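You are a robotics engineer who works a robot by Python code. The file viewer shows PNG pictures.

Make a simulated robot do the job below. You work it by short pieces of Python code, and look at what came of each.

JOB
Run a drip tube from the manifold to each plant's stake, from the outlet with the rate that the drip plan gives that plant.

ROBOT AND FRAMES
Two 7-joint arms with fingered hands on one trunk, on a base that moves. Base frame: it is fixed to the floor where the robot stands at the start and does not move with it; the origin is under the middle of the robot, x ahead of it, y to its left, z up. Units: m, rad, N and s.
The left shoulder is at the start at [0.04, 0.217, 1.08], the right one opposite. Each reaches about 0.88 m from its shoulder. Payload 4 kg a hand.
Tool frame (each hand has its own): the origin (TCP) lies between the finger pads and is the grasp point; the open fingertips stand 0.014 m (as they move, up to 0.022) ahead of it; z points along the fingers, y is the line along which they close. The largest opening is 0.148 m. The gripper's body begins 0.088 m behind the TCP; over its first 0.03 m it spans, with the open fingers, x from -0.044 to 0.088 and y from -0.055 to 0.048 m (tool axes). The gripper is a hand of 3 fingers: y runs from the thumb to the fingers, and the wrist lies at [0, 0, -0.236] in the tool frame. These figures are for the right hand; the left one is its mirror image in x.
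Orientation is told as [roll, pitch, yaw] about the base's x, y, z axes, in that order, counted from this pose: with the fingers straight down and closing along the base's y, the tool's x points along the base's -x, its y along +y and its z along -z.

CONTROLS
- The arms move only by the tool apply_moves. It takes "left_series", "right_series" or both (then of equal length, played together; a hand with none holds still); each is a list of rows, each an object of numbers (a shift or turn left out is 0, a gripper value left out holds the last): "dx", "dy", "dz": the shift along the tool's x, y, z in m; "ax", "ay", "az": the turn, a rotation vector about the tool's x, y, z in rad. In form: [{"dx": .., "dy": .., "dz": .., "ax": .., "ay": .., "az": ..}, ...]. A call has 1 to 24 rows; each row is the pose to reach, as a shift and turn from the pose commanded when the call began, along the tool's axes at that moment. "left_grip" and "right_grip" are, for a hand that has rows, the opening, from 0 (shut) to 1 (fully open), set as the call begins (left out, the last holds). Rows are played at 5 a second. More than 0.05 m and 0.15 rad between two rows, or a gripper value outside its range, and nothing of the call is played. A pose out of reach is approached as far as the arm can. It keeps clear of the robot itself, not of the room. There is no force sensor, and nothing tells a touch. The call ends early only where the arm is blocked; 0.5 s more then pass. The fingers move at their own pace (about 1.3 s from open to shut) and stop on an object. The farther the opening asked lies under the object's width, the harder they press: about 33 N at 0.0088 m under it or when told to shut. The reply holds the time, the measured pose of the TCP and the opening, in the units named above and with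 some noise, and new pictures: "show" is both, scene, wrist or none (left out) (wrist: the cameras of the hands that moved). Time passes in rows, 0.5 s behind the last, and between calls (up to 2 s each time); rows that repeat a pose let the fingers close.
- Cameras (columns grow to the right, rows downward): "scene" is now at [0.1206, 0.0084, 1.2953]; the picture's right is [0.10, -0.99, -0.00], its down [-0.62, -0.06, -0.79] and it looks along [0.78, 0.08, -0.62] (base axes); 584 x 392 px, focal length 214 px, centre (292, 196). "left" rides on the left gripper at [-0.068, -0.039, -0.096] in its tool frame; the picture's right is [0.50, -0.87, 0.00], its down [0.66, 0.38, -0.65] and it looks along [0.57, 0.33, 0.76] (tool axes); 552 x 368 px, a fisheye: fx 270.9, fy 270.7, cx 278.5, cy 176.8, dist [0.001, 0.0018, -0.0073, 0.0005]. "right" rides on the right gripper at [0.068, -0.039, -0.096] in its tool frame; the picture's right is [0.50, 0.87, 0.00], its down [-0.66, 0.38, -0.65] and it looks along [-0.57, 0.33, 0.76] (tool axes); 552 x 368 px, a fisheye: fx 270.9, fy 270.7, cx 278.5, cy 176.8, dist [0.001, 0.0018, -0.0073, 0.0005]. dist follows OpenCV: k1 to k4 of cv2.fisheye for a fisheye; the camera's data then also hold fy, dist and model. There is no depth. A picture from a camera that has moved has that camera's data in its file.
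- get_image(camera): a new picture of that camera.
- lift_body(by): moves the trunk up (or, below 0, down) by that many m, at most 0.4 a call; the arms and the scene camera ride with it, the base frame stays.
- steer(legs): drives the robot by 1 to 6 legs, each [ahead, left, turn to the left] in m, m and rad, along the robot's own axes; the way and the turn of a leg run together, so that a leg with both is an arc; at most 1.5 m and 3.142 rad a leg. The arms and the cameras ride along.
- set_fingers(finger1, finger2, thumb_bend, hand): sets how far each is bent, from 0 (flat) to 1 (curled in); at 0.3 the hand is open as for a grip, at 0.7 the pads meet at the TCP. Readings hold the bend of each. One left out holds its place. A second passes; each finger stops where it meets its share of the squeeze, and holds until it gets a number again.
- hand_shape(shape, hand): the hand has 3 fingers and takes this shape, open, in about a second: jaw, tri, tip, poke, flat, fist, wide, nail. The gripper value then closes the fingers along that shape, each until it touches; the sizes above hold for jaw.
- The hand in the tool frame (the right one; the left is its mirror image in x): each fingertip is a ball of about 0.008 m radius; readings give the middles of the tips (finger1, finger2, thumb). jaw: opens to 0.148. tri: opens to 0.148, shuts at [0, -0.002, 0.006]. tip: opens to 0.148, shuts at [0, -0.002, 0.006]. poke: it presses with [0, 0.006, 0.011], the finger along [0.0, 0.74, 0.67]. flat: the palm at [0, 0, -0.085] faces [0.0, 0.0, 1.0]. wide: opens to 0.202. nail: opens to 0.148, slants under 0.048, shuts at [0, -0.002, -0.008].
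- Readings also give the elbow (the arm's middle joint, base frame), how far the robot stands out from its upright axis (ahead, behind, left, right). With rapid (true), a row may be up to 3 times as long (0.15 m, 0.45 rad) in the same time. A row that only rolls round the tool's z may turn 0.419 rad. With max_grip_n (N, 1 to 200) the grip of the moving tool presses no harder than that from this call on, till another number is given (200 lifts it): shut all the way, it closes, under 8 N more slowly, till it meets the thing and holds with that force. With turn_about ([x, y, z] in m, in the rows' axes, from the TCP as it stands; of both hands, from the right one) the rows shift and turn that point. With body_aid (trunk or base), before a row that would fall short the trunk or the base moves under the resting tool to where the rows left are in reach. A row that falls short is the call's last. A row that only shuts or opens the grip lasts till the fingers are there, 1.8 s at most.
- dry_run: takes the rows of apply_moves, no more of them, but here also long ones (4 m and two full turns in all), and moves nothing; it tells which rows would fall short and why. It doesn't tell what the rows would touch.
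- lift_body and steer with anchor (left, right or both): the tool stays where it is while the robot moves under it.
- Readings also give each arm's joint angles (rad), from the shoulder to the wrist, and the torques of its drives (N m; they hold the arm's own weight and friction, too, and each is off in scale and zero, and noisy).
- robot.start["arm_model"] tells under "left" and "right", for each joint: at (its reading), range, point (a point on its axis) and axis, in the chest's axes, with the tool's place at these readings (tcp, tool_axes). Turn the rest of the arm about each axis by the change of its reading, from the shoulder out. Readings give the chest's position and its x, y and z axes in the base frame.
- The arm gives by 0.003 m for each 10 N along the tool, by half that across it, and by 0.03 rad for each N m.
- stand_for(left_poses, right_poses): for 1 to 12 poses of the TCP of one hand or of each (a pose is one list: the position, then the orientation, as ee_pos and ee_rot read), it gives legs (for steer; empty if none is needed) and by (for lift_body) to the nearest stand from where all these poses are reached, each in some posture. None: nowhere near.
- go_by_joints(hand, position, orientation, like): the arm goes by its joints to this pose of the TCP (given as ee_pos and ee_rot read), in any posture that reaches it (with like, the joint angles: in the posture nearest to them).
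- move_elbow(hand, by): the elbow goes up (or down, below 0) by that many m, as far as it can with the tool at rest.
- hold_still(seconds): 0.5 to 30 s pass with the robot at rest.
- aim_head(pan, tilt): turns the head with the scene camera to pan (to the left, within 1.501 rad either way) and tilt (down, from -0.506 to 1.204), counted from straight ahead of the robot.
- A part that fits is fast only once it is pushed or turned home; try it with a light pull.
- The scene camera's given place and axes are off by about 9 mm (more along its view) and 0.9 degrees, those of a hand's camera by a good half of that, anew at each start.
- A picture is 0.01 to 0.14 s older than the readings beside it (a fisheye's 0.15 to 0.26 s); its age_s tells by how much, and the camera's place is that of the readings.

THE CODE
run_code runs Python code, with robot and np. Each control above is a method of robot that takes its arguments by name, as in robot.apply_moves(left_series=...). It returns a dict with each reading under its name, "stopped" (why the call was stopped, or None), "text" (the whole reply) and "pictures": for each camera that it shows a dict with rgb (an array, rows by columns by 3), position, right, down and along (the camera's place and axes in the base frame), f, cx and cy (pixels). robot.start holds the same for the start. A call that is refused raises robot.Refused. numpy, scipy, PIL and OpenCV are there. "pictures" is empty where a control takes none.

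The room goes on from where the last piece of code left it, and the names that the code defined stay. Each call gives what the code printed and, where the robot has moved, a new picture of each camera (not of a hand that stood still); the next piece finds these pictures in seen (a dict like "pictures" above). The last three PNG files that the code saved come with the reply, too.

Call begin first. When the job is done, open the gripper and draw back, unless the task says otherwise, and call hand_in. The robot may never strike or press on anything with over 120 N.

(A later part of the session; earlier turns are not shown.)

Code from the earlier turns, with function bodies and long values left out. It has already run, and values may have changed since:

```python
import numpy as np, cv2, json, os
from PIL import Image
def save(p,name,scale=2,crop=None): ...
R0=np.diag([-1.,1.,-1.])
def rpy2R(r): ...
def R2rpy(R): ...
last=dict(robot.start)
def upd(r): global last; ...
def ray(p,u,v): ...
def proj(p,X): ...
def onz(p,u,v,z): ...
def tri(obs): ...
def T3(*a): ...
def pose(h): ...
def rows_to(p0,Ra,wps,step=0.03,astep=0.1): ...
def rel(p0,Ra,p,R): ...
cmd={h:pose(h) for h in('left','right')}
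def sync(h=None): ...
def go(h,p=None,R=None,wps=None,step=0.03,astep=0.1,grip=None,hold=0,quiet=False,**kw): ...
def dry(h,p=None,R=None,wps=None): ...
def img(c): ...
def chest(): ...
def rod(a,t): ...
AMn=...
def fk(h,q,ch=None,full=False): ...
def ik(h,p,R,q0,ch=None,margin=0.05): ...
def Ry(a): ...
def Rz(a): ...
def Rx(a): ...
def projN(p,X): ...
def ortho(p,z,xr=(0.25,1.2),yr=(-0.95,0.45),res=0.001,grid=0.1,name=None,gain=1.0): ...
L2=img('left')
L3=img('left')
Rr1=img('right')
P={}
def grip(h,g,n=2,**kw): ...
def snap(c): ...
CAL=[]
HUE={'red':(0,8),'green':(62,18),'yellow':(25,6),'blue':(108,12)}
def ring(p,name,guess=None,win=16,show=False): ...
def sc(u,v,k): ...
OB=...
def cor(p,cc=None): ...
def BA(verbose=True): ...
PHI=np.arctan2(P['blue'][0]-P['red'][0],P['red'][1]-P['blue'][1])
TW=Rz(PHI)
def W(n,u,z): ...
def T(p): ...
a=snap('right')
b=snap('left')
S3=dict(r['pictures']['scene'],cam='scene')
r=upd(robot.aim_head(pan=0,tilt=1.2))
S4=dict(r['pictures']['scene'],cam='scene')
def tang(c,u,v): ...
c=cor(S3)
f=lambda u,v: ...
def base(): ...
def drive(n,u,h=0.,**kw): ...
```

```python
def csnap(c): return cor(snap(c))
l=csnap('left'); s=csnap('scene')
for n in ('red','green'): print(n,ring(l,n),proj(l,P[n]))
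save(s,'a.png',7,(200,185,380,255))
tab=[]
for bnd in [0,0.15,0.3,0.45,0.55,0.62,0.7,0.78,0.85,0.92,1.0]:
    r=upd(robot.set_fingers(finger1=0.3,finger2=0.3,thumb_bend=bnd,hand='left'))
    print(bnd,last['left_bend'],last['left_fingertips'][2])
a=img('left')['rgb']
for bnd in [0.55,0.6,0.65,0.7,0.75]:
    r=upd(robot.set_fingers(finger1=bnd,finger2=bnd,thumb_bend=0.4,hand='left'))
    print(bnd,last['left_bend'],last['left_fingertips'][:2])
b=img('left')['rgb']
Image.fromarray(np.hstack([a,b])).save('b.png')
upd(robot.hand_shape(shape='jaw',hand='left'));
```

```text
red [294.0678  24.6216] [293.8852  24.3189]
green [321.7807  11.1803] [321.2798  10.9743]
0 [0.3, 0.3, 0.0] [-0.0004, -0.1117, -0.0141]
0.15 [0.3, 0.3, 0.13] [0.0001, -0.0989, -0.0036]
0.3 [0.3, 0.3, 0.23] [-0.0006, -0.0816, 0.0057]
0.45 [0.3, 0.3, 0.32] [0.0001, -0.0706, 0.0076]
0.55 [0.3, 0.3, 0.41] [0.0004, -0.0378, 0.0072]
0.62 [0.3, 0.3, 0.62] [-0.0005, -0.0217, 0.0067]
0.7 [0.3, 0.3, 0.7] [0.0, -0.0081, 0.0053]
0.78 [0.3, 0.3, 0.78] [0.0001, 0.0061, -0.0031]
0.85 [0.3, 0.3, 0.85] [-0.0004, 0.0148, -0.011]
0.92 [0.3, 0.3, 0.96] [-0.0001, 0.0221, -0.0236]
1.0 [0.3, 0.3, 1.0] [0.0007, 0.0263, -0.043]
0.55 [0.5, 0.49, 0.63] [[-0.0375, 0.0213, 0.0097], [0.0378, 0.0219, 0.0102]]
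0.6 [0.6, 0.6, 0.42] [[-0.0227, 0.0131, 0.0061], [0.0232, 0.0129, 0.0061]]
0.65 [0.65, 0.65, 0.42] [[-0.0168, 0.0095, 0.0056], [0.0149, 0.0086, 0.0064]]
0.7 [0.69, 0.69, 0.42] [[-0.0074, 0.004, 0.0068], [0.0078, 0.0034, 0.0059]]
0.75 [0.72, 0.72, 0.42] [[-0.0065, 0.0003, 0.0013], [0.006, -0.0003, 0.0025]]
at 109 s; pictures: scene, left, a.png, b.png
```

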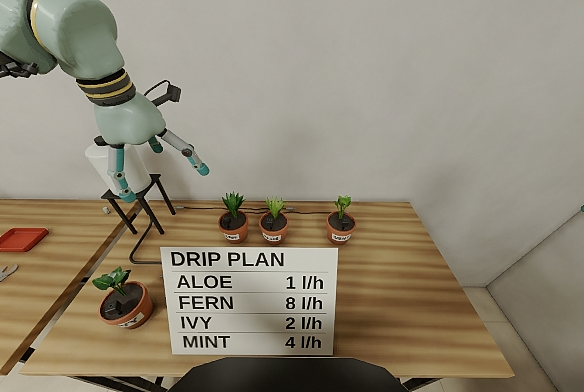

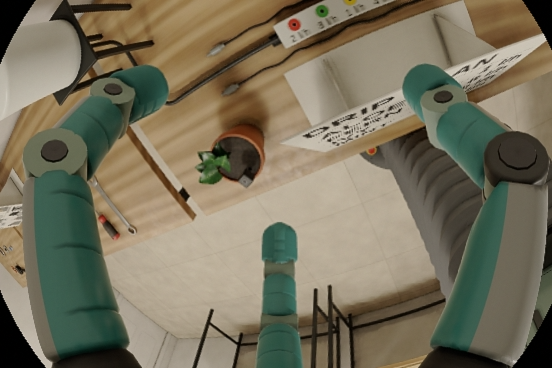

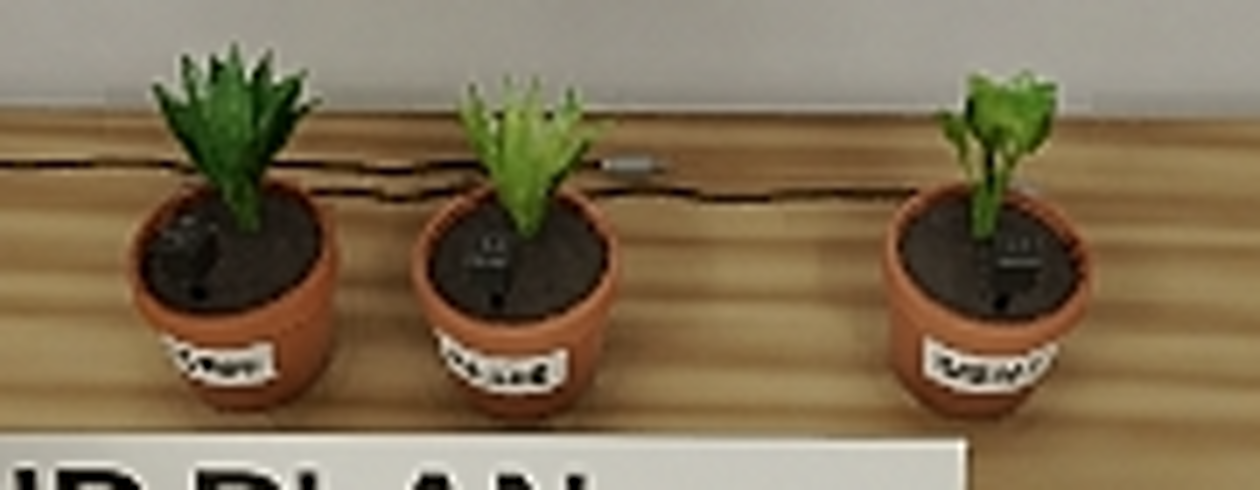

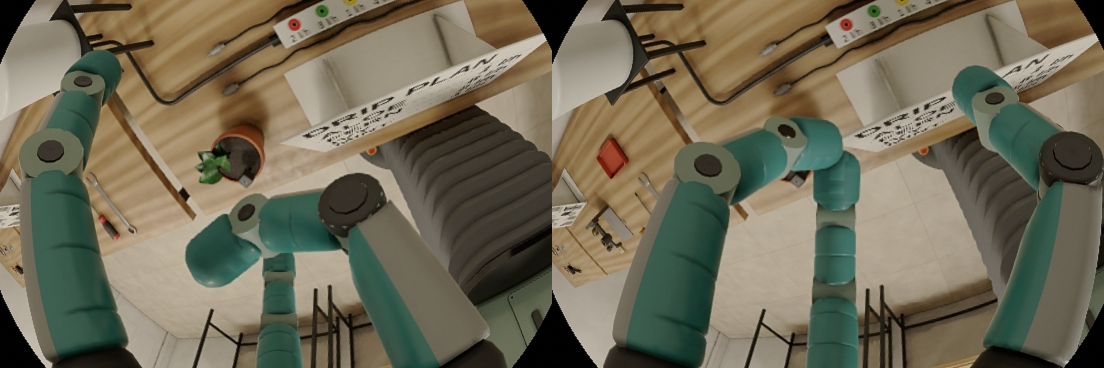

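```python
def rimc(p,pts,z=0.938):
    X=np.array([T(onz(p,u,v,z))[:2] for u,v in pts]); A=np.c_[2*X,np.ones(len(X))]; s=np.linalg.lstsq(A,(X**2).sum(1),rcond=None)[0]
    return s[:2],np.sqrt(s[2]+s[:2]@s[:2])
for z in (0.93,0.94):
  print(z,'fern',rimc(cor(CAL[4]),[sc(*a,2.5) for a in[(367,330),(551,325),(460,417),(520,395)]],z),rimc(cor(L3),[sc(*a,3) for a in[(853,62),(1046,45),(950,148)]],z))
print('aloe',rimc(cor(CAL[4]),[sc(*a,2.5) for a in[(611,235),(783,235),(700,320)]]))
print('mint',rimc(cor(Rr1),[sc(*a,3) for a in[(772,240),(953,230),(860,325),(870,147)]]))
print('ivy',rimc(cor(L3),[sc(*a,3) for a in[(1152,670),(1338,650),(1245,572)]]))
POTS={'fern':(0.765,-0.24),'aloe':(0.765,-0.385),'mint':(0.765,-0.63),'ivy':(0.468,0.012)}
def dbox(X,lo,hi):
    q=np.maximum(np.array(lo)-X,X-np.array(hi)); return np.linalg.norm(np.maximum(q,0),axis=-1)+np.minimum(q.max(-1),0)
def dcyl(X,c,r,z0,z1):
    q=np.stack([np.hypot(X[:,0]-c[0],X[:,1]-c[1])-r,np.maximum(z0-X[:,2],X[:,2]-z1)],-1); return np.linalg.norm(np.maximum(q,0),axis=-1)+np.minimum(q.max(-1),0)
def dseg2(Y,a,b):
    a,b=np.array(a),np.array(b); t=np.clip((Y-a)@(b-a)/((b-a)@(b-a)),0,1); return np.linalg.norm(Y-a-t[:,None]*(b-a),axis=1)
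def envd(X):
    d={}; Y=X[:,[0,2]]
    d['sign']=np.hypot(dseg2(Y,(0.395,0.85),(0.529,1.113)),np.maximum(0,np.maximum(X[:,1]+0.144,-0.565-X[:,1])))-0.003
    d['strut']=np.minimum(*[np.hypot(dseg2(Y,(0.565,0.85),(0.50,1.05)),X[:,1]-u) for u in(-0.215,-0.495)])-0.003
    d['table']=dbox(X,(0.34,-1.025,0.82),(0.99,1.6,0.849)); d['wall']=1.0-X[:,0]
    d['tank']=dbox(X,(0.77,0.058,0.85),(0.912,0.202,1.24)); d['mani']=dbox(X,(0.612,-0.42,0.85),(0.667,-0.175,0.884))
    for k,c in POTS.items():
        d[k]=dcyl(X,c,0.054,0.85,0.94); d[k+'_stake']=dcyl(X,T(P[k]),0.016,0.9,0.986)
        d[k+'_plant']=dcyl(X,(c[0]+0.035,c[1]+0.005),0.04,0.97,1.04)
    return d
def handsph(h,rho=0.03):
    sx=1 if h=='right' else -1
    S=[((0,0,-0.115),0.052,'palm'),((0,0,-0.17),0.045,'flange'),((sx*0.072,-0.041,-0.11),0.025,'cam'),((sx*0.06,-0.035,-0.14),0.015,'camcable')]
    for a in(30,150,270):
        e=np.array([np.cos(np.radians(a)),np.sin(np.radians(a)),0])
        S+=[(e*rho+[0,0,0.006],0.008,'tip'),(e*(rho*0.7+0.021)+[0,0,-0.012],0.011,'k1'),(e*(rho*0.4+0.038)+[0,0,-0.036],0.012,'k2'),(e*(rho*0.2+0.038)+[0,0,-0.065],0.012,'k3')]
    return S
def spheres(h,q,ch=None,rho=0.03,pR=None):
    p,R,pts,axs=fk(h,q,ch,True)
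    off=np.zeros(3)
    if pR is not None: off=pR[0]-p; p,R=pR
    S=[(p+R@np.array(a),r,n) for a,r,n in handsph(h,rho)]
    w=pts[5]+off; e=pts[3]; sh=pts[1]; f=pts[4]
    fd=(w-f)/np.linalg.norm(w-f)
    S+=[(w,0.068,'wrist'),(w-fd*0.05,0.062,'wrist2'),(w-fd*0.11,0.05,'fore'),(w-fd*0.16,0.05,'fore'),(f,0.06,'fore2'),(e,0.08,'elbow')]
    S+=[(sh+(e-sh)*t,0.06,'upper') for t in(0.4,0.6,0.8)]
    return S
def clear(h,q,ch=None,rho=0.03,pR=None,skip=('tip','k1'),top=4):
    S=[s for s in spheres(h,q,ch,rho,pR) if s[2] not in skip]
    X=np.array([s[0] for s in S])@TW; r=np.array([s[1] for s in S])
    out=[]
    for k,d in envd(X).items():
        d=d-r; i=d.argmin(); out.append((round(float(d[i]),3),k,S[i][2]))
    return sorted(out)[:top]
def Rt(yaw=0,fw=0,side=0):
    # table-frame tool attitude: roll about own axis (yaw), fingers tipped forward (fw) and to the left (side)
    return TW@Rx(side)@Ry(-fw)@Rz(yaw)@R0
def plan(h,wps,rho=0.03,q=None,ch=None,p0=None,verbose=True,skip=('tip','k1')):
    q=np.array(last[h+'_joint angles']) if q is None else q
    a,B=cmd[h] if p0 is None else p0
    for w in wps:
        worst=None;em=0
        for p,R in rows_to(a,B,[w],0.04,0.2):
            q,e=ik(h,p,R,q,ch); em=max(em,e); c=clear(h,q,ch,rho,(p,R),skip)
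            if worst is None or c[0][0]<worst[0][0]: worst=c
        a,B=w
        if verbose: print(T(w[0]),'ik %.3f'%em,'q',np.round(q,2),'elb',T(fk(h,q,ch,True)[2][3]).round(2),'\n   way',worst[:3],'end',c[:2])
    return q
def now(h,rho=0.03): print(h,T(pose(h)[0]),clear(h,last[h+'_joint angles'],rho=rho,pR=pose(h)))
plan('right',[(W(0.62,-0.75,1.1),Rt(0.5)),(W(0.63,-0.62,1.0),Rt(0.5)),(W(0.62,-0.58,0.93),Rt(0.5))],rho=0.04)
```

```text
0.93 fern (array([ 0.778 , -0.2354]), np.float64(0.05559943238588072)) (array([ 0.7759, -0.2343]), np.float64(0.05641357677328335))
0.94 fern (array([ 0.7755, -0.2354]), np.float64(0.05419198200750416)) (array([ 0.7727, -0.2309]), np.float64(0.05514853528291362))
aloe (array([ 0.7731, -0.3921]), np.float64(0.0557419226369403))
mint (array([ 0.7757, -0.6418]), np.float64(0.05579886720993763))
ivy (array([0.4774, 0.0052]), np.float64(0.05525982679218279))
[ 0.62 -0.75  1.1 ] ik 0.000 q [-1.08  2.42  0.77  1.65 -1.57  1.32  1.4 ] elb [ 0.41 -0.89  1.45] 
   way [(0.151, 'mint_plant', 'k2'), (0.166, 'mint_stake', 'k2'), (0.169, 'sign', 'k2')] end [(0.151, 'mint_plant', 'k2'), (0.166, 'mint_stake', 'k2')]
[ 0.63 -0.62  1.  ] ik 0.089 q [-1.1   2.52  0.67  1.9  -1.6   0.88  1.87] elb [ 0.43 -0.87  1.45] 
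   way [(0.06, 'sign', 'palm'), (0.076, 'mint_stake', 'k2'), (0.098, 'mint_plant', 'palm')] end [(0.06, 'sign', 'palm'), (0.076, 'mint_stake', 'k2')]
[ 0.62 -0.58  0.93] ik 0.147 q [-1.1   2.52  0.58  2.   -1.68  0.69  2.06] elb [ 0.43 -0.87  1.45] 
   way [(0.026, 'sign', 'wrist'), (0.058, 'mint', 'k2'), (0.069, 'mint_stake', 'k2')] end [(0.026, 'sign', 'wrist'), (0.058, 'mint', 'k2')]
at 109 s; pictures: none, as the robot has not moved
```

```python
POTS={'fern':(0.775,-0.235),'aloe':(0.773,-0.392),'mint':(0.776,-0.642),'ivy':(0.477,0.005)}
rng=np.random.default_rng(0)
def sols(h,p,R,n=30,ch=None,rho=0.03):
    rg=AMn[h]['rg']; out=[]
    for i in range(n):
        q,e=ik(h,p,R,rng.uniform(rg[:,0],rg[:,1]),ch)
        if e<0.002:
            out.append((round(float(np.minimum(q-rg[:,0],rg[:,1]-q).min()),2),np.round(q,2),T(fk(h,q,ch,True)[2][3]).round(2),clear(h,q,ch,rho)[0]))
    return sorted(out,key=lambda a:-a[0])
for o in sols('right',W(0.62,-0.58,0.93),Rt(0.5),40): print(o)
print(last['right_joint angles'])
```

```text
(0.48, array([ 0.82,  0.32, -0.84,  1.52,  1.7 , -2.39, -0.37]), array([ 0.42, -0.76,  1.1 ]), (0.02, 'sign', 'wrist2'))
(0.37, array([ 1.6 ,  0.36, -2.2 ,  1.52, -1.8 ,  1.13,  1.89]), array([ 0.49, -0.77,  1.32]), (0.035, 'sign', 'wrist'))
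(0.05, array([ 0.76,  0.26, -0.71,  1.51,  2.81,  2.53,  0.78]), array([ 0.41, -0.74,  1.09]), (0.015, 'sign', 'wrist2'))
(0.05, array([ 0.99,  0.42, -1.15,  1.51, -2.81,  2.07,  1.32]), array([ 0.44, -0.79,  1.15]), (0.031, 'sign', 'wrist2'))
(0.05, array([ 0.67,  0.13, -0.49,  1.52,  1.7 , -2.81, -0.28]), array([ 0.39, -0.7 ,  1.06]), (0.007, 'sign', 'wrist2'))
(0.05, array([ 1.75,  0.21, -2.52,  1.52, -1.44,  0.82,  1.91]), array([ 0.5 , -0.73,  1.37]), (0.035, 'sign', 'wrist'))
(0.05, array([ 0.6 , -0.35,  0.19,  1.52,  1.44,  2.81, -0.36]), array([ 0.36, -0.55,  1.06]), (-0.047, 'sign', 'fore'))
(0.05, array([ 0.67,  0.13, -0.49,  1.52,  1.7 , -2.81, -0.28]), array([ 0.39, -0.7 ,  1.06]), (0.007, 'sign', 'wrist2'))
(0.05, array([ 0.99,  0.42, -1.15,  1.51, -2.81,  2.07,  1.32]), array([ 0.44, -0.79,  1.15]), (0.031, 'sign', 'wrist2'))
(0.05, array([ 0.76,  0.26, -0.71,  1.52,  2.81,  2.53,  0.78]), array([ 0.41, -0.74,  1.09]), (0.015, 'sign', 'wrist2'))
(0.05, array([ 0.6 , -0.35,  0.19,  1.52,  1.44,  2.81, -0.36]), array([ 0.36, -0.55,  1.06]), (-0.047, 'sign', 'fore'))
[-0.028, 1.892, 0.087, 1.414, -1.861, 2.075, -0.813]
at 109 s; pictures: none, as the robot has not moved
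```

```python
def byj(h,p,R,like):
    r=upd(robot.go_by_joints(hand=h,position=[float(x) for x in p],orientation=[float(x) for x in R2rpy(R)],like=[float(x) for x in like]))
    cmd[h]=(np.array(p),R); print(h,T(pose(h)[0]),last[h+'_joint angles'],T(last[h+'_elbow'])); return r
p,R=W(0.55,-0.9,1.25),Rt(0.8,0.1)
q,e=ik('right',p,R,np.array([1.9,0.8,-1.8,1.7,-1.9,2.0,0.8])); print(q,e)
q0=np.array(last['right_joint angles'])
for t in np.linspace(0,1,7):
    qq=q0+(q-q0)*t; print(T(fk('right',qq)[0]),T(fk('right',qq,None,True)[2][3]),clear('right',qq,rho=0.08)[0])
byj('right',p,R,q)
plan('right',[(W(0.62,-0.75,1.1),Rt(0.8)),(W(0.63,-0.65,1.0),Rt(0.8)),(W(0.62,-0.60,0.93),Rt(0.8))],rho=0.04)
```

```text
[ 2.1826  1.21   -1.8783  1.6995 -2.1095  2.1327  0.5115] 1.2225606175995962e-05
[ 0.4467 -1.0514  1.2501] [ 0.1761 -1.0135  1.4467] (0.426, 'table', 'k2')
[ 0.4226 -1.0549  1.2128] [ 0.1476 -1.0267  1.4039] (0.385, 'table', 'k2')
[ 0.4308 -1.0305  1.1759] [ 0.1504 -1.0329  1.3601] (0.34, 'table', 'k2')
[ 0.4619 -0.9894  1.1578] [ 0.1789 -1.0325  1.3318] (0.318, 'table', 'k2')
[ 0.5002 -0.9455  1.1659] [ 0.2202 -1.026   1.3304] (0.327, 'sign', 'k2')
[ 0.5324 -0.9123  1.1983] [ 0.2578 -1.0146  1.3589] (0.3, 'sign', 'k2')
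[ 0.55 -0.9   1.25] [ 0.2757 -0.9994  1.4118] (0.306, 'sign', 'k2')
right [ 0.5498 -0.8992  1.2503] [2.161, 1.223, -1.827, 1.714, -2.14, 2.173, 0.494] [ 0.2728 -1.0013  1.4065]
[ 0.62 -0.75  1.1 ] ik 0.000 q [ 1.69  0.86 -1.73  1.66 -2.07  1.8   0.99] elb [ 0.4  -0.92  1.35] 
   way [(0.155, 'sign', 'k2'), (0.164, 'mint_plant', 'k2'), (0.171, 'mint_stake', 'k2')] end [(0.155, 'sign', 'k2'), (0.164, 'mint_plant', 'k2')]
[ 0.63 -0.65  1.  ] ik 0.000 q [ 1.46  0.63 -1.7   1.6  -2.16  1.65  1.25] elb [ 0.45 -0.86  1.29] 
   way [(0.073, 'mint_stake', 'k2'), (0.077, 'sign', 'palm'), (0.099, 'mint_plant', 'k2')] end [(0.073, 'mint_stake', 'k2'), (0.077, 'sign', 'palm')]
[ 0.62 -0.6   0.93] ik 0.000 q [ 1.33  0.51 -1.71  1.54 -2.24  1.56  1.38] elb [ 0.47 -0.82  1.24] 
   way [(0.04, 'sign', 'wrist'), (0.055, 'mint_stake', 'k2'), (0.056, 'mint', 'k2')] end [(0.04, 'sign', 'wrist'), (0.055, 'mint_stake', 'k2')]
at 115 s; pictures: scene, right, left
```

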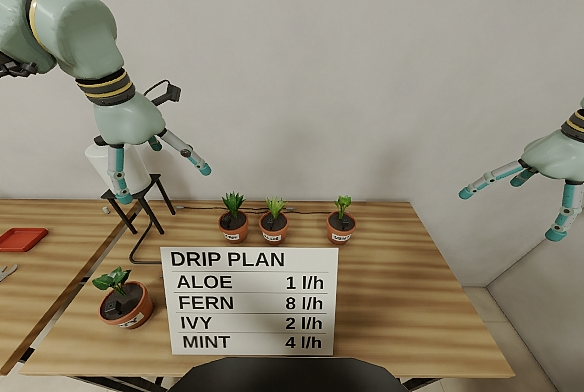

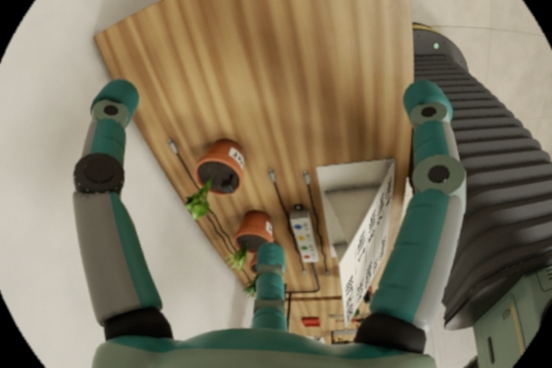

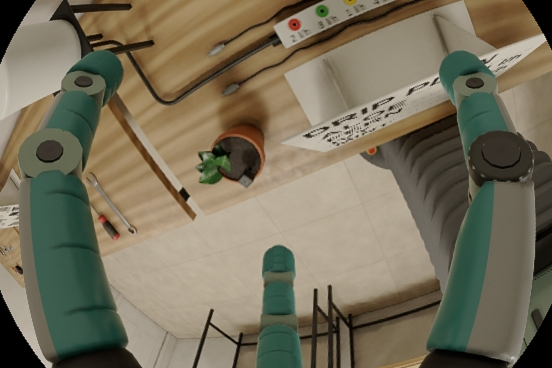

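```python
w=[(W(0.62,-0.75,1.1),Rt(0.6)),(W(0.635,-0.63,1.0),Rt(0.6,0,0.15))]
go('right',wps=w,grip=0.5); now('right',0.045)
upd(robot.hold_still(seconds=0.5)); A1=snap('right')
w=[(W(0.635,-0.58,0.92),Rt(0.6,0,0.2))]
plan('right',w,rho=0.045)
go('right',wps=w); now('right',0.045)
upd(robot.hold_still(seconds=0.5)); A2=snap('right'); save(A2,'a.png',3); save(A1,'b.png',3)
```

```text
right pos [ 0.7552 -0.4823  1.0007] err [0.0033 0.0022 0.0007] aerr [-0.0012  0.0024  0.0013] w 0.074 q [1.408, 0.661, -1.609, 1.583, -2.073, 1.566, 1.424] elb [0.6135, -0.7572, 1.2806]
right [ 0.6387 -0.6285  1.0007] [(0.065, 'mint_stake', 'k2'), (0.081, 'sign', 'palm'), (0.095, 'mint', 'k2'), (0.095, 'mint_plant', 'k2')]
[ 0.635 -0.58   0.92 ] ik 0.000 q [ 1.24  0.54 -1.59  1.46 -2.11  1.4   1.48] elb [ 0.45 -0.83  1.22] 
   way [(0.044, 'mint', 'k2'), (0.047, 'mint_stake', 'k2'), (0.057, 'sign', 'wrist')] end [(0.044, 'mint', 'k2'), (0.047, 'mint_stake', 'k2')]
right pos [ 0.7428 -0.4328  0.9218] err [0.0013 0.0028 0.0018] aerr [ 0.002  -0.0002  0.0024] w 0.074 q [1.239, 0.545, -1.588, 1.477, -2.122, 1.41, 1.492] elb [0.6118, -0.72, 1.2214]
right [ 0.6368 -0.5775  0.9218] [(0.043, 'mint', 'k2'), (0.046, 'mint_stake', 'k2'), (0.058, 'sign', 'wrist'), (0.086, 'mint_plant', 'palm')]
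at 121 s; pictures: scene, right, a.png, b.png
```

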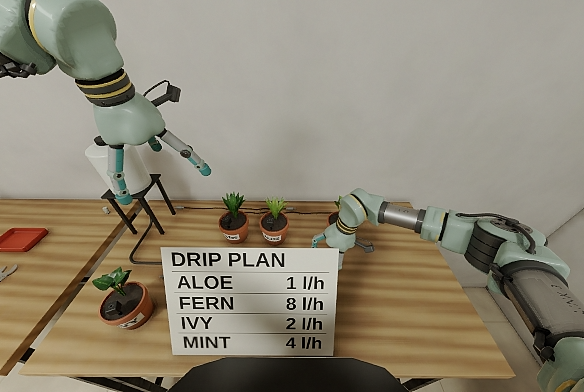

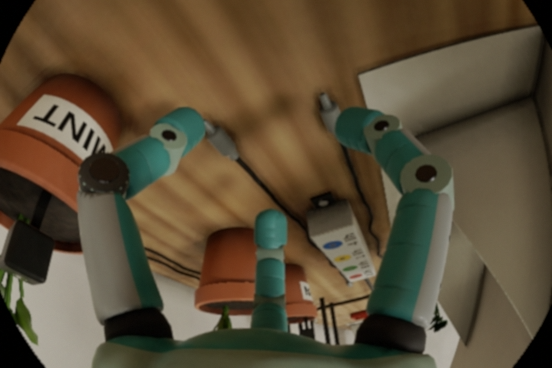

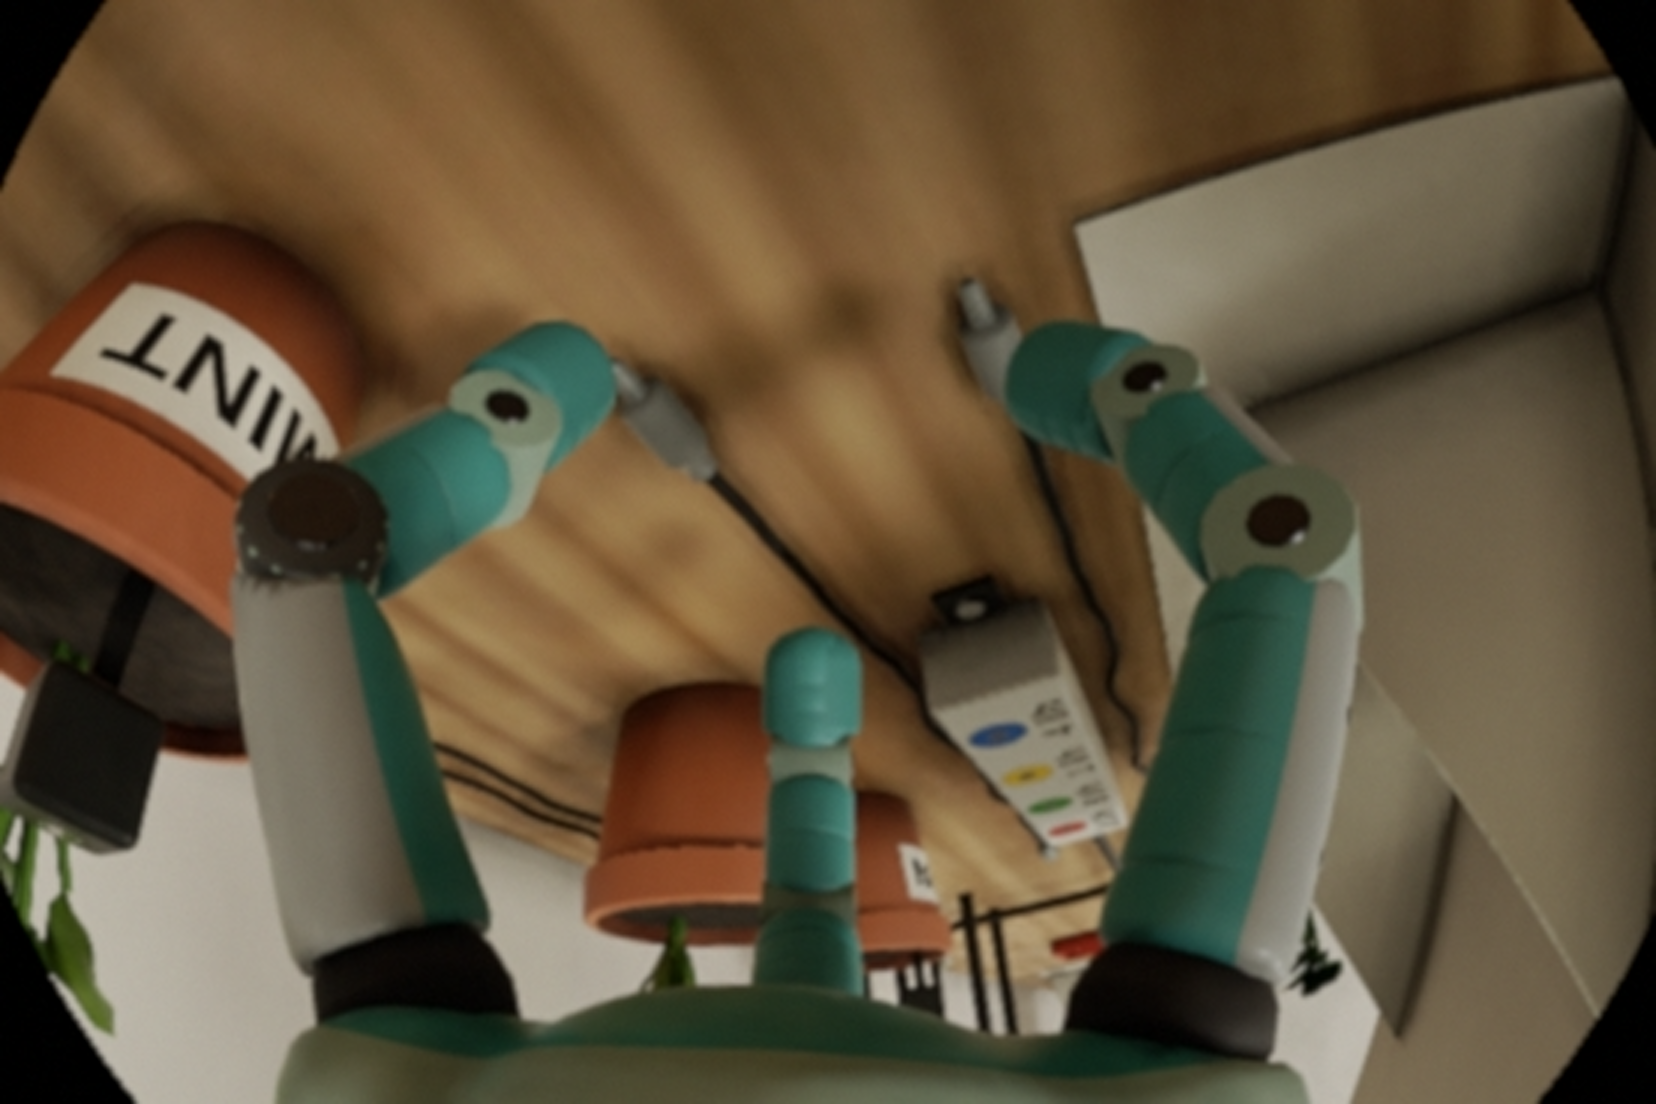

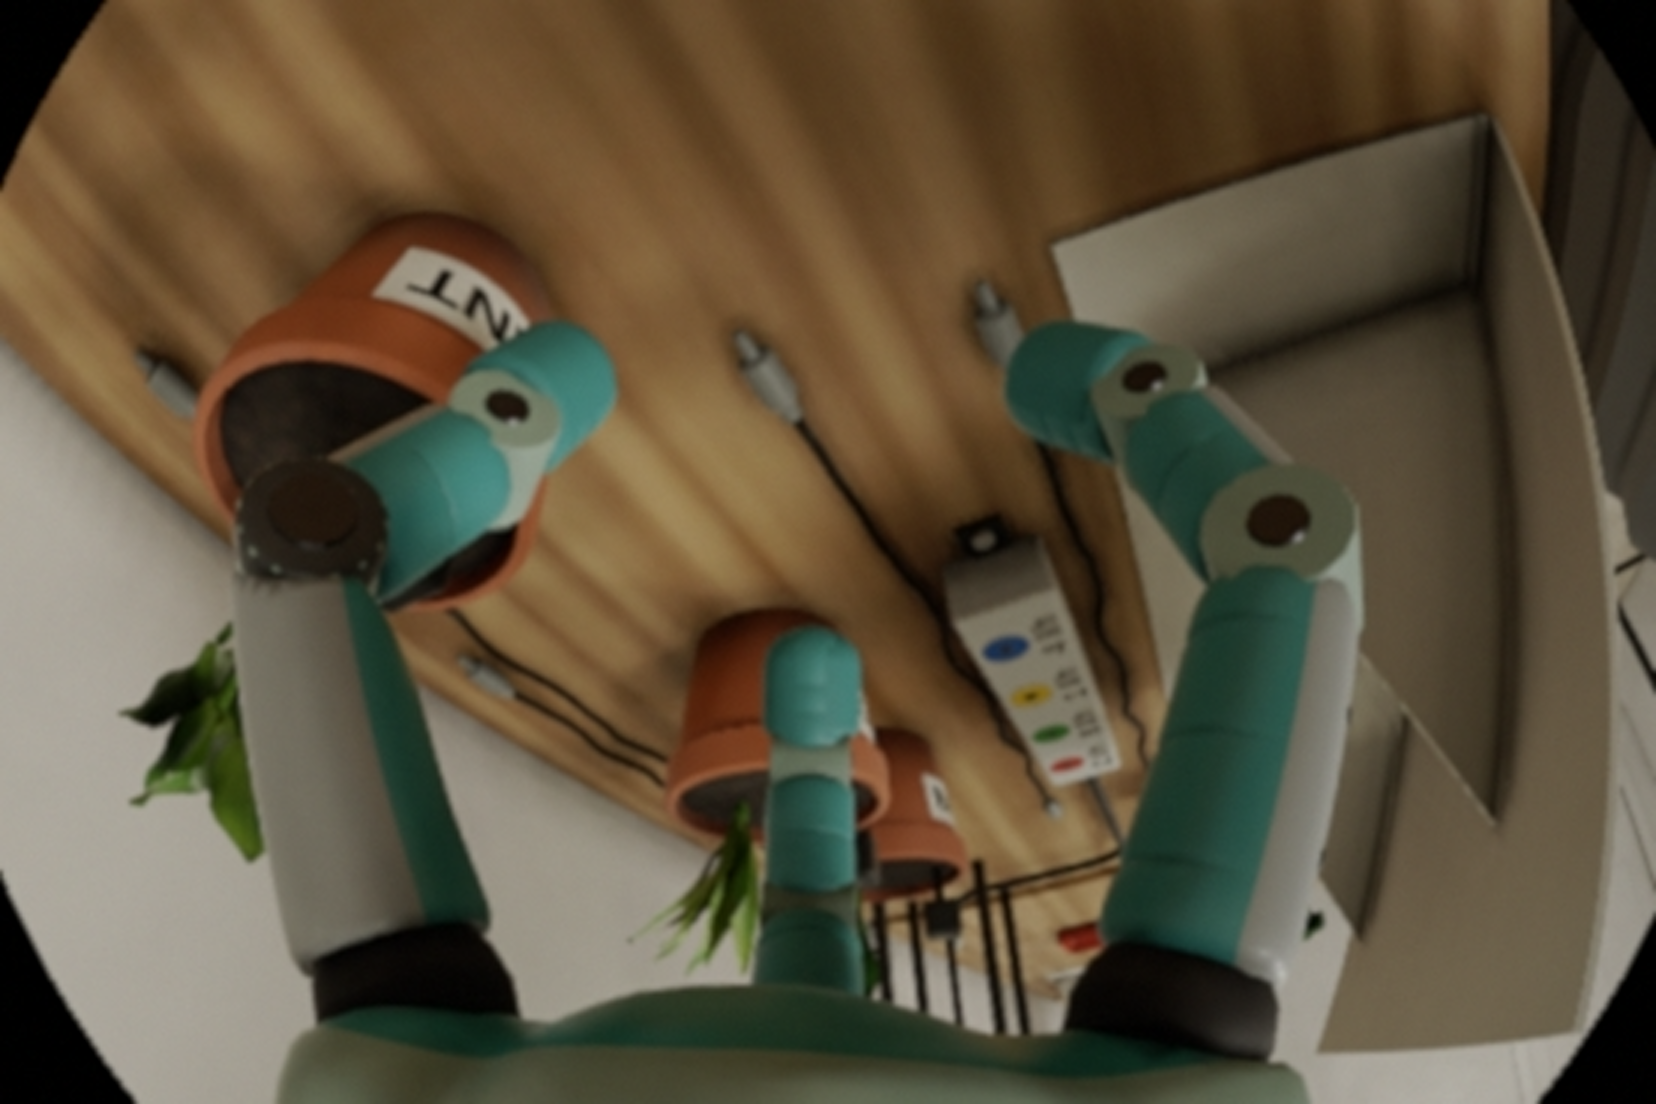

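```python
def orthoT(p,z,c,half=(0.04,0.05),res=0.0001,grid=0.01,gain=1.3,name=None):
    ns=np.arange(c[0]+half[0],c[0]-half[0],-res); us=np.arange(c[1]+half[1],c[1]-half[1],-res)
    U,N=np.meshgrid(us,ns); X=np.stack([N,U,np.full_like(N,z)],-1)@TW.T
    u,v=projN(p,X)
    im=cv2.remap(np.ascontiguousarray(p['rgb']),u.astype(np.float32),v.astype(np.float32),cv2.INTER_CUBIC)
    im=np.clip(255*(im/255.)**(1/gain),0,255).astype(np.uint8); ov=im.copy()
    for x in np.arange(np.ceil(ns[-1]/grid)*grid,ns[0],grid):
        j=int(round((ns[0]-x)/res)); cv2.line(ov,(0,j),(im.shape[1],j),(0,255,255),1)
        for I in(im,ov): cv2.putText(I,'%.3f'%x,(2,j-2),0,0.42,(255,255,0),1)
    for y in np.arange(np.ceil(us[-1]/grid)*grid,us[0],grid):
        j=int(round((us[0]-y)/res)); cv2.line(ov,(j,0),(j,im.shape[0]),(0,255,255),1)
        for I in(im,ov): cv2.putText(I,'%.3f'%y,(j+2,12),0,0.42,(255,255,0),1)
    im=cv2.addWeighted(im,0.7,ov,0.3,0)
    if name: Image.fromarray(im).save(name)
    return im
go('right',W(0.655,-0.555,0.90),Rt(-0.3,0,0.1),grip=0.55); now('right',0.045)
upd(robot.hold_still(seconds=0.5)); A3=snap('right')
Image.fromarray(np.vstack([np.hstack([orthoT(cor(p),0.856,(0.684,-0.556),(0.025,0.04)) for p in ps]) for ps in((A1,A2),(A3,CAL[5]))])).save('a.png')
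```

```text
right pos [ 0.7577 -0.4077  0.8994] err [ 0.0018 -0.0007 -0.0006] aerr [ 0.0007  0.0024 -0.0025] w 0.0802 q [1.176, 0.394, -1.51, 1.306, -2.299, 1.555, 2.332] elb [0.6192, -0.6669, 1.1949]
right [ 0.6566 -0.5561  0.8994] [(0.049, 'mint', 'k2'), (0.049, 'mint_stake', 'palm'), (0.049, 'sign', 'wrist2'), (0.067, 'strut', 'k2')]
at 124 s; pictures: scene, right, a.png
```

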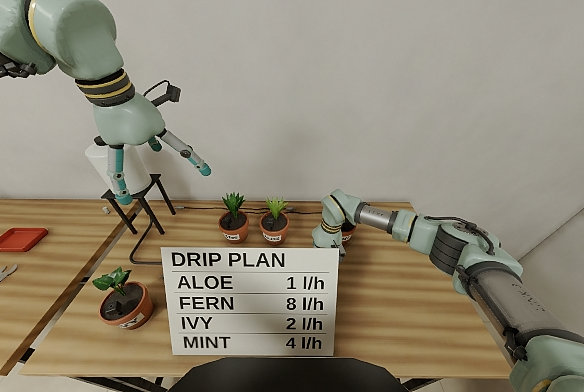

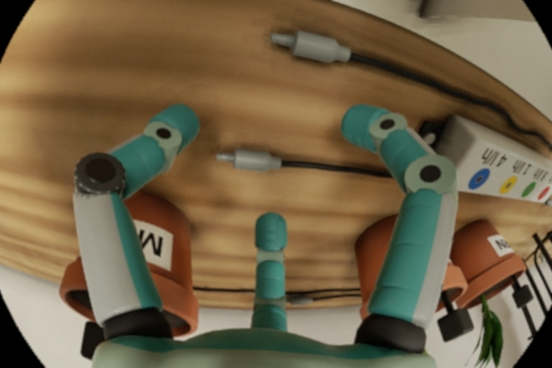

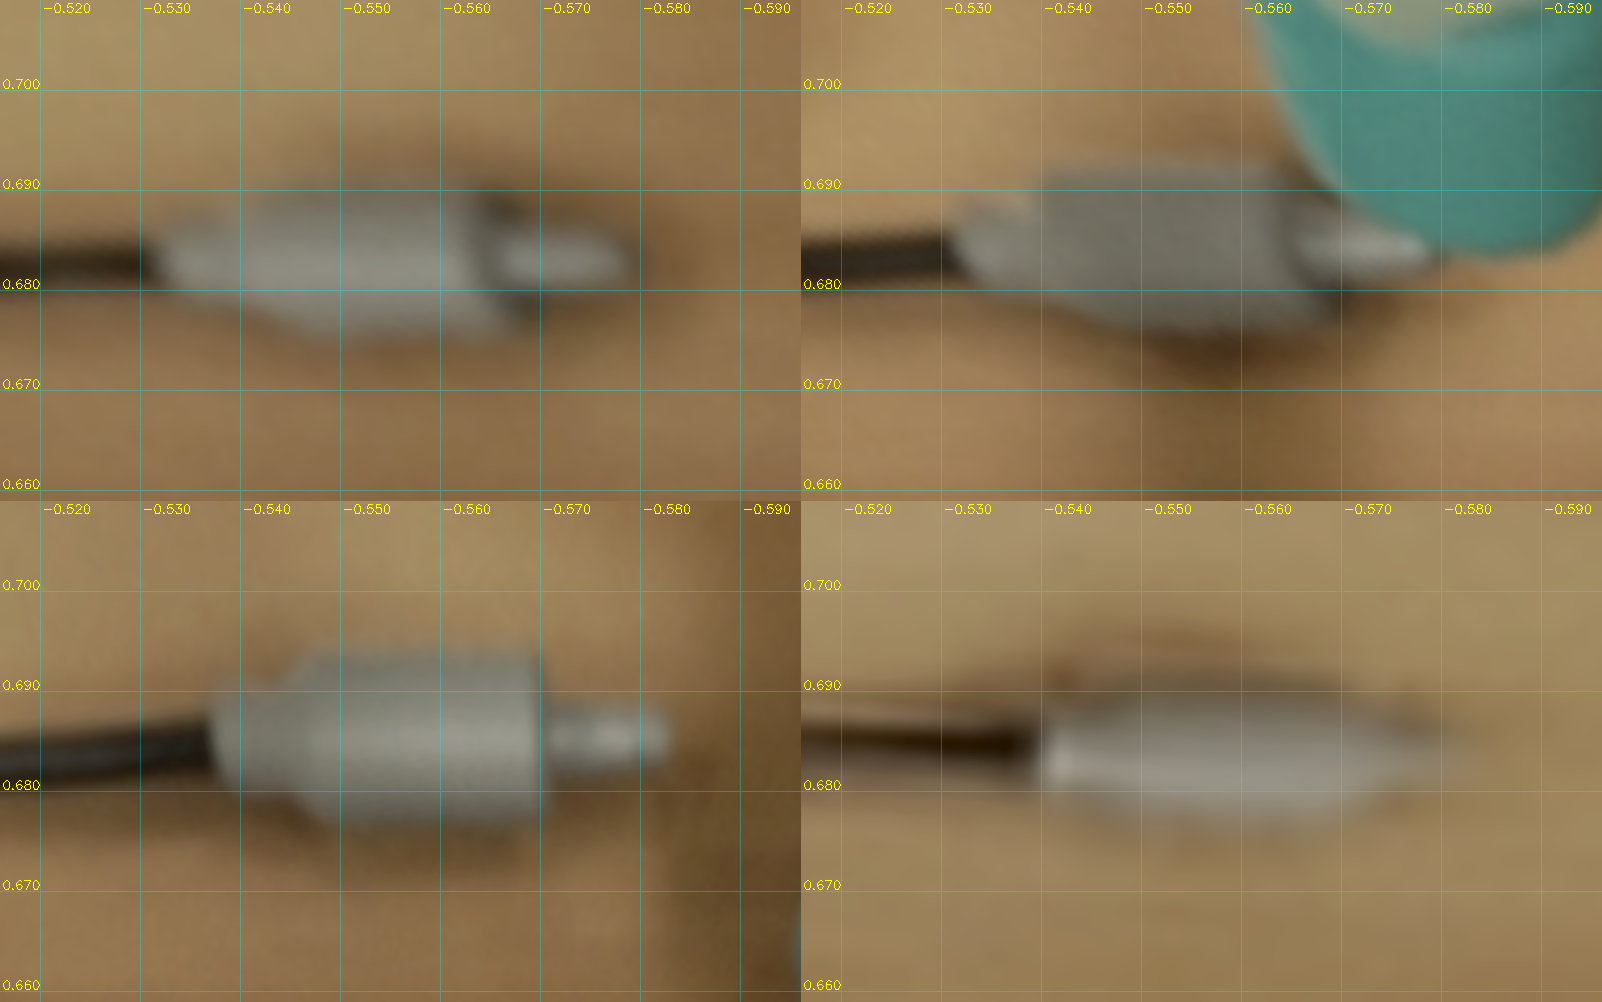

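```python
P['screw']=W(0.64,-0.43,0.853); P['sFR']=W(0.395,-0.565,0.85); P['BRb']=W(0.684,-0.558,0.856)
for p,k,d in [(A1,3,dict(blue=(1004,649),yellow=(1030,695),green=(1050,733),red=(1066,765),sBackR=(1054,245),BRb=(770,374),sFR=(1487,115),screw=(984,541))),
 (A2,3,dict(blue=(997,735),yellow=(1027,775),green=(1049,805),red=(1066,829),sBackR=(1076,227),BRb=(668,424),sFR=(1620,75),screw=(969,608))),
 (Rr1,3,dict(screw=(797,605))),(L2,3,dict(screw=(1074,513)))]:
    for n,(u,v) in d.items(): OB.append((n,p,*sc(u,v,k),0.5))
for n in HUE:
    z=ring(cor(A3),n,win=14); print(n,z)
    if z is not None: OB.append((n,A3,*z,0.4))
OB.append(('BRb',A3,252.5,159.5,0.7))
BA()
Image.fromarray(np.vstack([np.hstack([orthoT(cor(p),0.856,(0.684,-0.556),(0.025,0.04)) for p in ps]) for ps in((A1,A2),(A3,CAL[5]))])).save('a.png')
```

```text
red None
green None
yellow None
blue None
left [ 0.0022  0.0051  0.0123 -0.0011 -0.0062 -0.0071]
right [ 0.0037  0.0004 -0.0106 -0.0006  0.0065 -0.0125]
scene [-0.0006  0.0015  0.0039 -0.0098  0.0065 -0.01  ]
AL [0.5914 0.0901 0.8535] [2.3, 1.0, 2.4, 0.9, 1.5]
AR [ 0.6982 -0.3993  0.8603] [0.4, 0.2, 0.4, 0.2]
BL [0.6814 0.0898 0.8557] [1.7, 0.7, 1.3, 0.6, 0.4, 0.4]
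BR [ 0.7835 -0.4009  0.8602] [0.3, 0.6, 0.4, 0.5, 0.5]
BRb [ 0.7821 -0.4054  0.8607] [0.9, 0.4, 0.1]
CL [0.8998 0.2464 0.8579] [1.2, 0.6, 1.4, 0.7, 1.0]
CR [ 1.     -0.2458  0.8629] [0.2, 1.2, 0.3, 0.5]
DL [0.9244 0.0053 0.8594] [1.8, 0.1, 1.0, 0.4]
DR [ 1.0309 -0.4845  0.8588] [0.3, 0.4, 0.2]
aloe [ 0.7999 -0.2181  0.9887] [0.4, 0.3, 1.3, 0.2]
blue [ 0.7132 -0.2369  0.8862] [0.1, 0.1, 0.1, 0.1, 0.5, 0.5, 0.8, 0.3, 0.1]
fern [ 0.7732 -0.0646  0.9862] [0.1, 0.4, 1.3, 0.9, 0.2, 1.6, 0.4, 1.3]
green [ 0.6898 -0.1272  0.8853] [0.0, 0.1, 1.3, 0.1, 0.1, 0.8, 0.5, 0.6, 0.1, 0.1]
ivy [0.4372 0.0841 0.9857] [0.6, 0.5, 0.5, 0.4]
mint [ 0.8575 -0.4738  0.9872] [0.3, 0.2, 0.8, 0.7]
red [ 0.6784 -0.0726  0.8854] [0.2, 0.1, 1.5, 0.1, 0.1, 0.6, 0.4, 0.1, 0.3]
sBackL [ 0.587  -0.0229  0.8508] [0.7, 0.4, 1.1, 0.8, 0.9]
sBackR [ 0.6757 -0.4321  0.8534] [0.5, 0.7, 0.5, 0.4, 0.5, 0.2]
sFR [ 0.4715 -0.4633  0.8347] [0.3, 0.2]
sTL [ 0.5468 -0.0308  1.114 ] [0.1, 0.3, 0.6, 0.3]
sTR [ 0.6345 -0.4412  1.1138] [1.5, 0.6, 0.2, 0.3, 0.8]
screw [ 0.715  -0.2858  0.8563] [0.6, 0.5, 0.2, 0.3]
yellow [ 0.7014 -0.182   0.8857] [0.0, 0.1, 1.2, 0.0, 0.2, 0.7, 0.6, 0.9, 0.1, 0.1]
[[3.4, 0.6], [1.3, -7.8], [-2.9, 0.6], [-3.7, -0.0], [0.8, -5.9], [3.6, 0.5]]
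at 124 s; pictures: a.png
```

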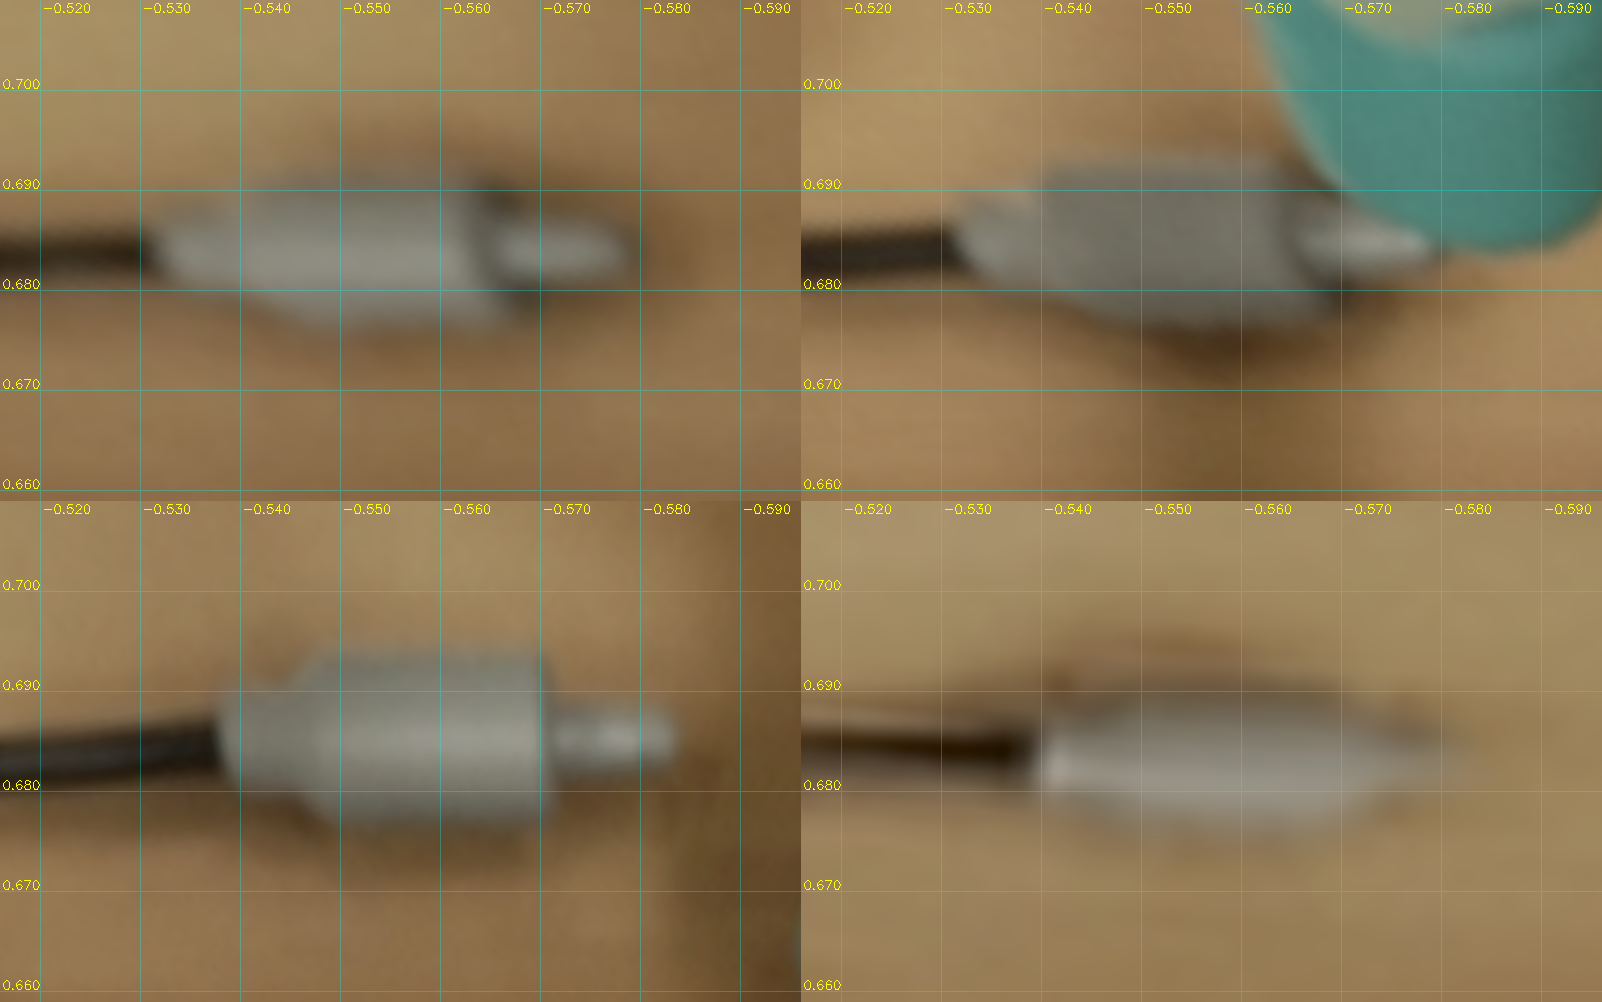

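```python
def fing(h,f1=None,f2=None,th=None,n=1):
    a={k:float(v) for k,v in dict(finger1=f1,finger2=f2,thumb_bend=th).items() if v is not None}
    for i in range(n): r=upd(robot.set_fingers(hand=h,**a))
    print(last[h+'_bend'],np.array(last[h+'_fingertips']).round(4).tolist()); return r
def settle(t=0.5): return upd(robot.hold_still(seconds=t))
def tips(h):
    p,R=pose(h); return np.array([T(p+R@t) for t in last[h+'_fingertips']])
def goT(h,p,R=None,**kw): return go(h,W(*p),R,quiet=True,**kw)
def errT(h): return T(pose(h)[0]-cmd[h][0])
w=[(W(0.680,-0.5635,0.89),Rt(0.03))]; plan('right',w+[(W(0.680,-0.5635,0.865),Rt(0.03))],rho=0.035)
fing('right',0.58,0.58,0.52)
go('right',wps=w); settle()
for z in [0.876,0.872,0.870,0.868,0.866,0.864]:
    goT('right',(0.680,-0.5635,z)); settle()
    print(z,T(pose('right')[0]),errT('right'),tips('right')[:,2],last['right_joint torques'])
A4=snap('right'); save(A4,'a.png',3)
```

```text
[ 0.68   -0.5635  0.89  ] ik 0.000 q [ 1.23  0.3  -1.61  1.1  -2.26  1.54  1.93] elb [ 0.48 -0.74  1.21] 
   way [(0.032, 'mint', 'k2'), (0.033, 'mint_stake', 'palm'), (0.058, 'mint_plant', 'palm')] end [(0.032, 'mint', 'k2'), (0.033, 'mint_stake', 'palm')]
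[ 0.68   -0.5635  0.865 ] ik 0.000 q [ 1.18  0.27 -1.61  1.03 -2.26  1.5   1.91] elb [ 0.48 -0.73  1.19] 
   way [(0.029, 'mint', 'palm'), (0.031, 'mint_stake', 'palm'), (0.04, 'table', 'k2')] end [(0.029, 'mint', 'palm'), (0.031, 'mint_stake', 'palm')]
[0.57, 0.57, 0.52] [[0.0275, 0.0162, 0.0062], [-0.0282, 0.0162, 0.0058], [-0.0005, -0.0419, 0.0066]]
right pos [ 0.7821 -0.4106  0.8891] err [-0.     -0.0005 -0.0009] aerr [-0.0022  0.0005 -0.0001] w 0.0494 q [1.23, 0.305, -1.618, 1.127, -2.265, 1.546, 1.951] elb [0.6233, -0.6344, 1.2086]
0.876 [ 0.6805 -0.5649  0.8755] [ 0.0005 -0.0014 -0.0005] [0.8693 0.8697 0.869 ] [20.41, -0.25, 4.9, 1.5, 0.1, 0.03, -0.01]
0.872 [ 0.6799 -0.5636  0.8705] [-0.0001 -0.0001 -0.0015] [0.8643 0.8647 0.864 ] [20.0, -0.75, 4.9, 1.74, 0.0, 0.01, -0.03]
0.87 [ 0.6807 -0.5634  0.8684] [ 0.0007  0.0001 -0.0016] [0.8622 0.8626 0.8619] [20.47, -0.4, 5.01, 2.16, 0.09, 0.04, -0.03]
0.868 [ 0.6821 -0.5633  0.8682] [0.0021 0.0002 0.0002] [0.862  0.8624 0.8617] [20.39, -0.8, 4.92, 1.32, 0.01, 0.0, -0.01]
0.866 [ 0.6818 -0.5651  0.8653] [ 0.0018 -0.0016 -0.0007] [0.8591 0.8595 0.8588] [20.11, -0.39, 4.84, 1.68, -0.06, 0.06, 0.01]
0.864 [ 0.6817 -0.563   0.865 ] [0.0017 0.0005 0.001 ] [0.8588 0.8592 0.8598] [18.13, -1.22, 4.03, 1.43, 0.08, -0.1, -0.06]
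at 133 s; pictures: scene, right, a.png
```

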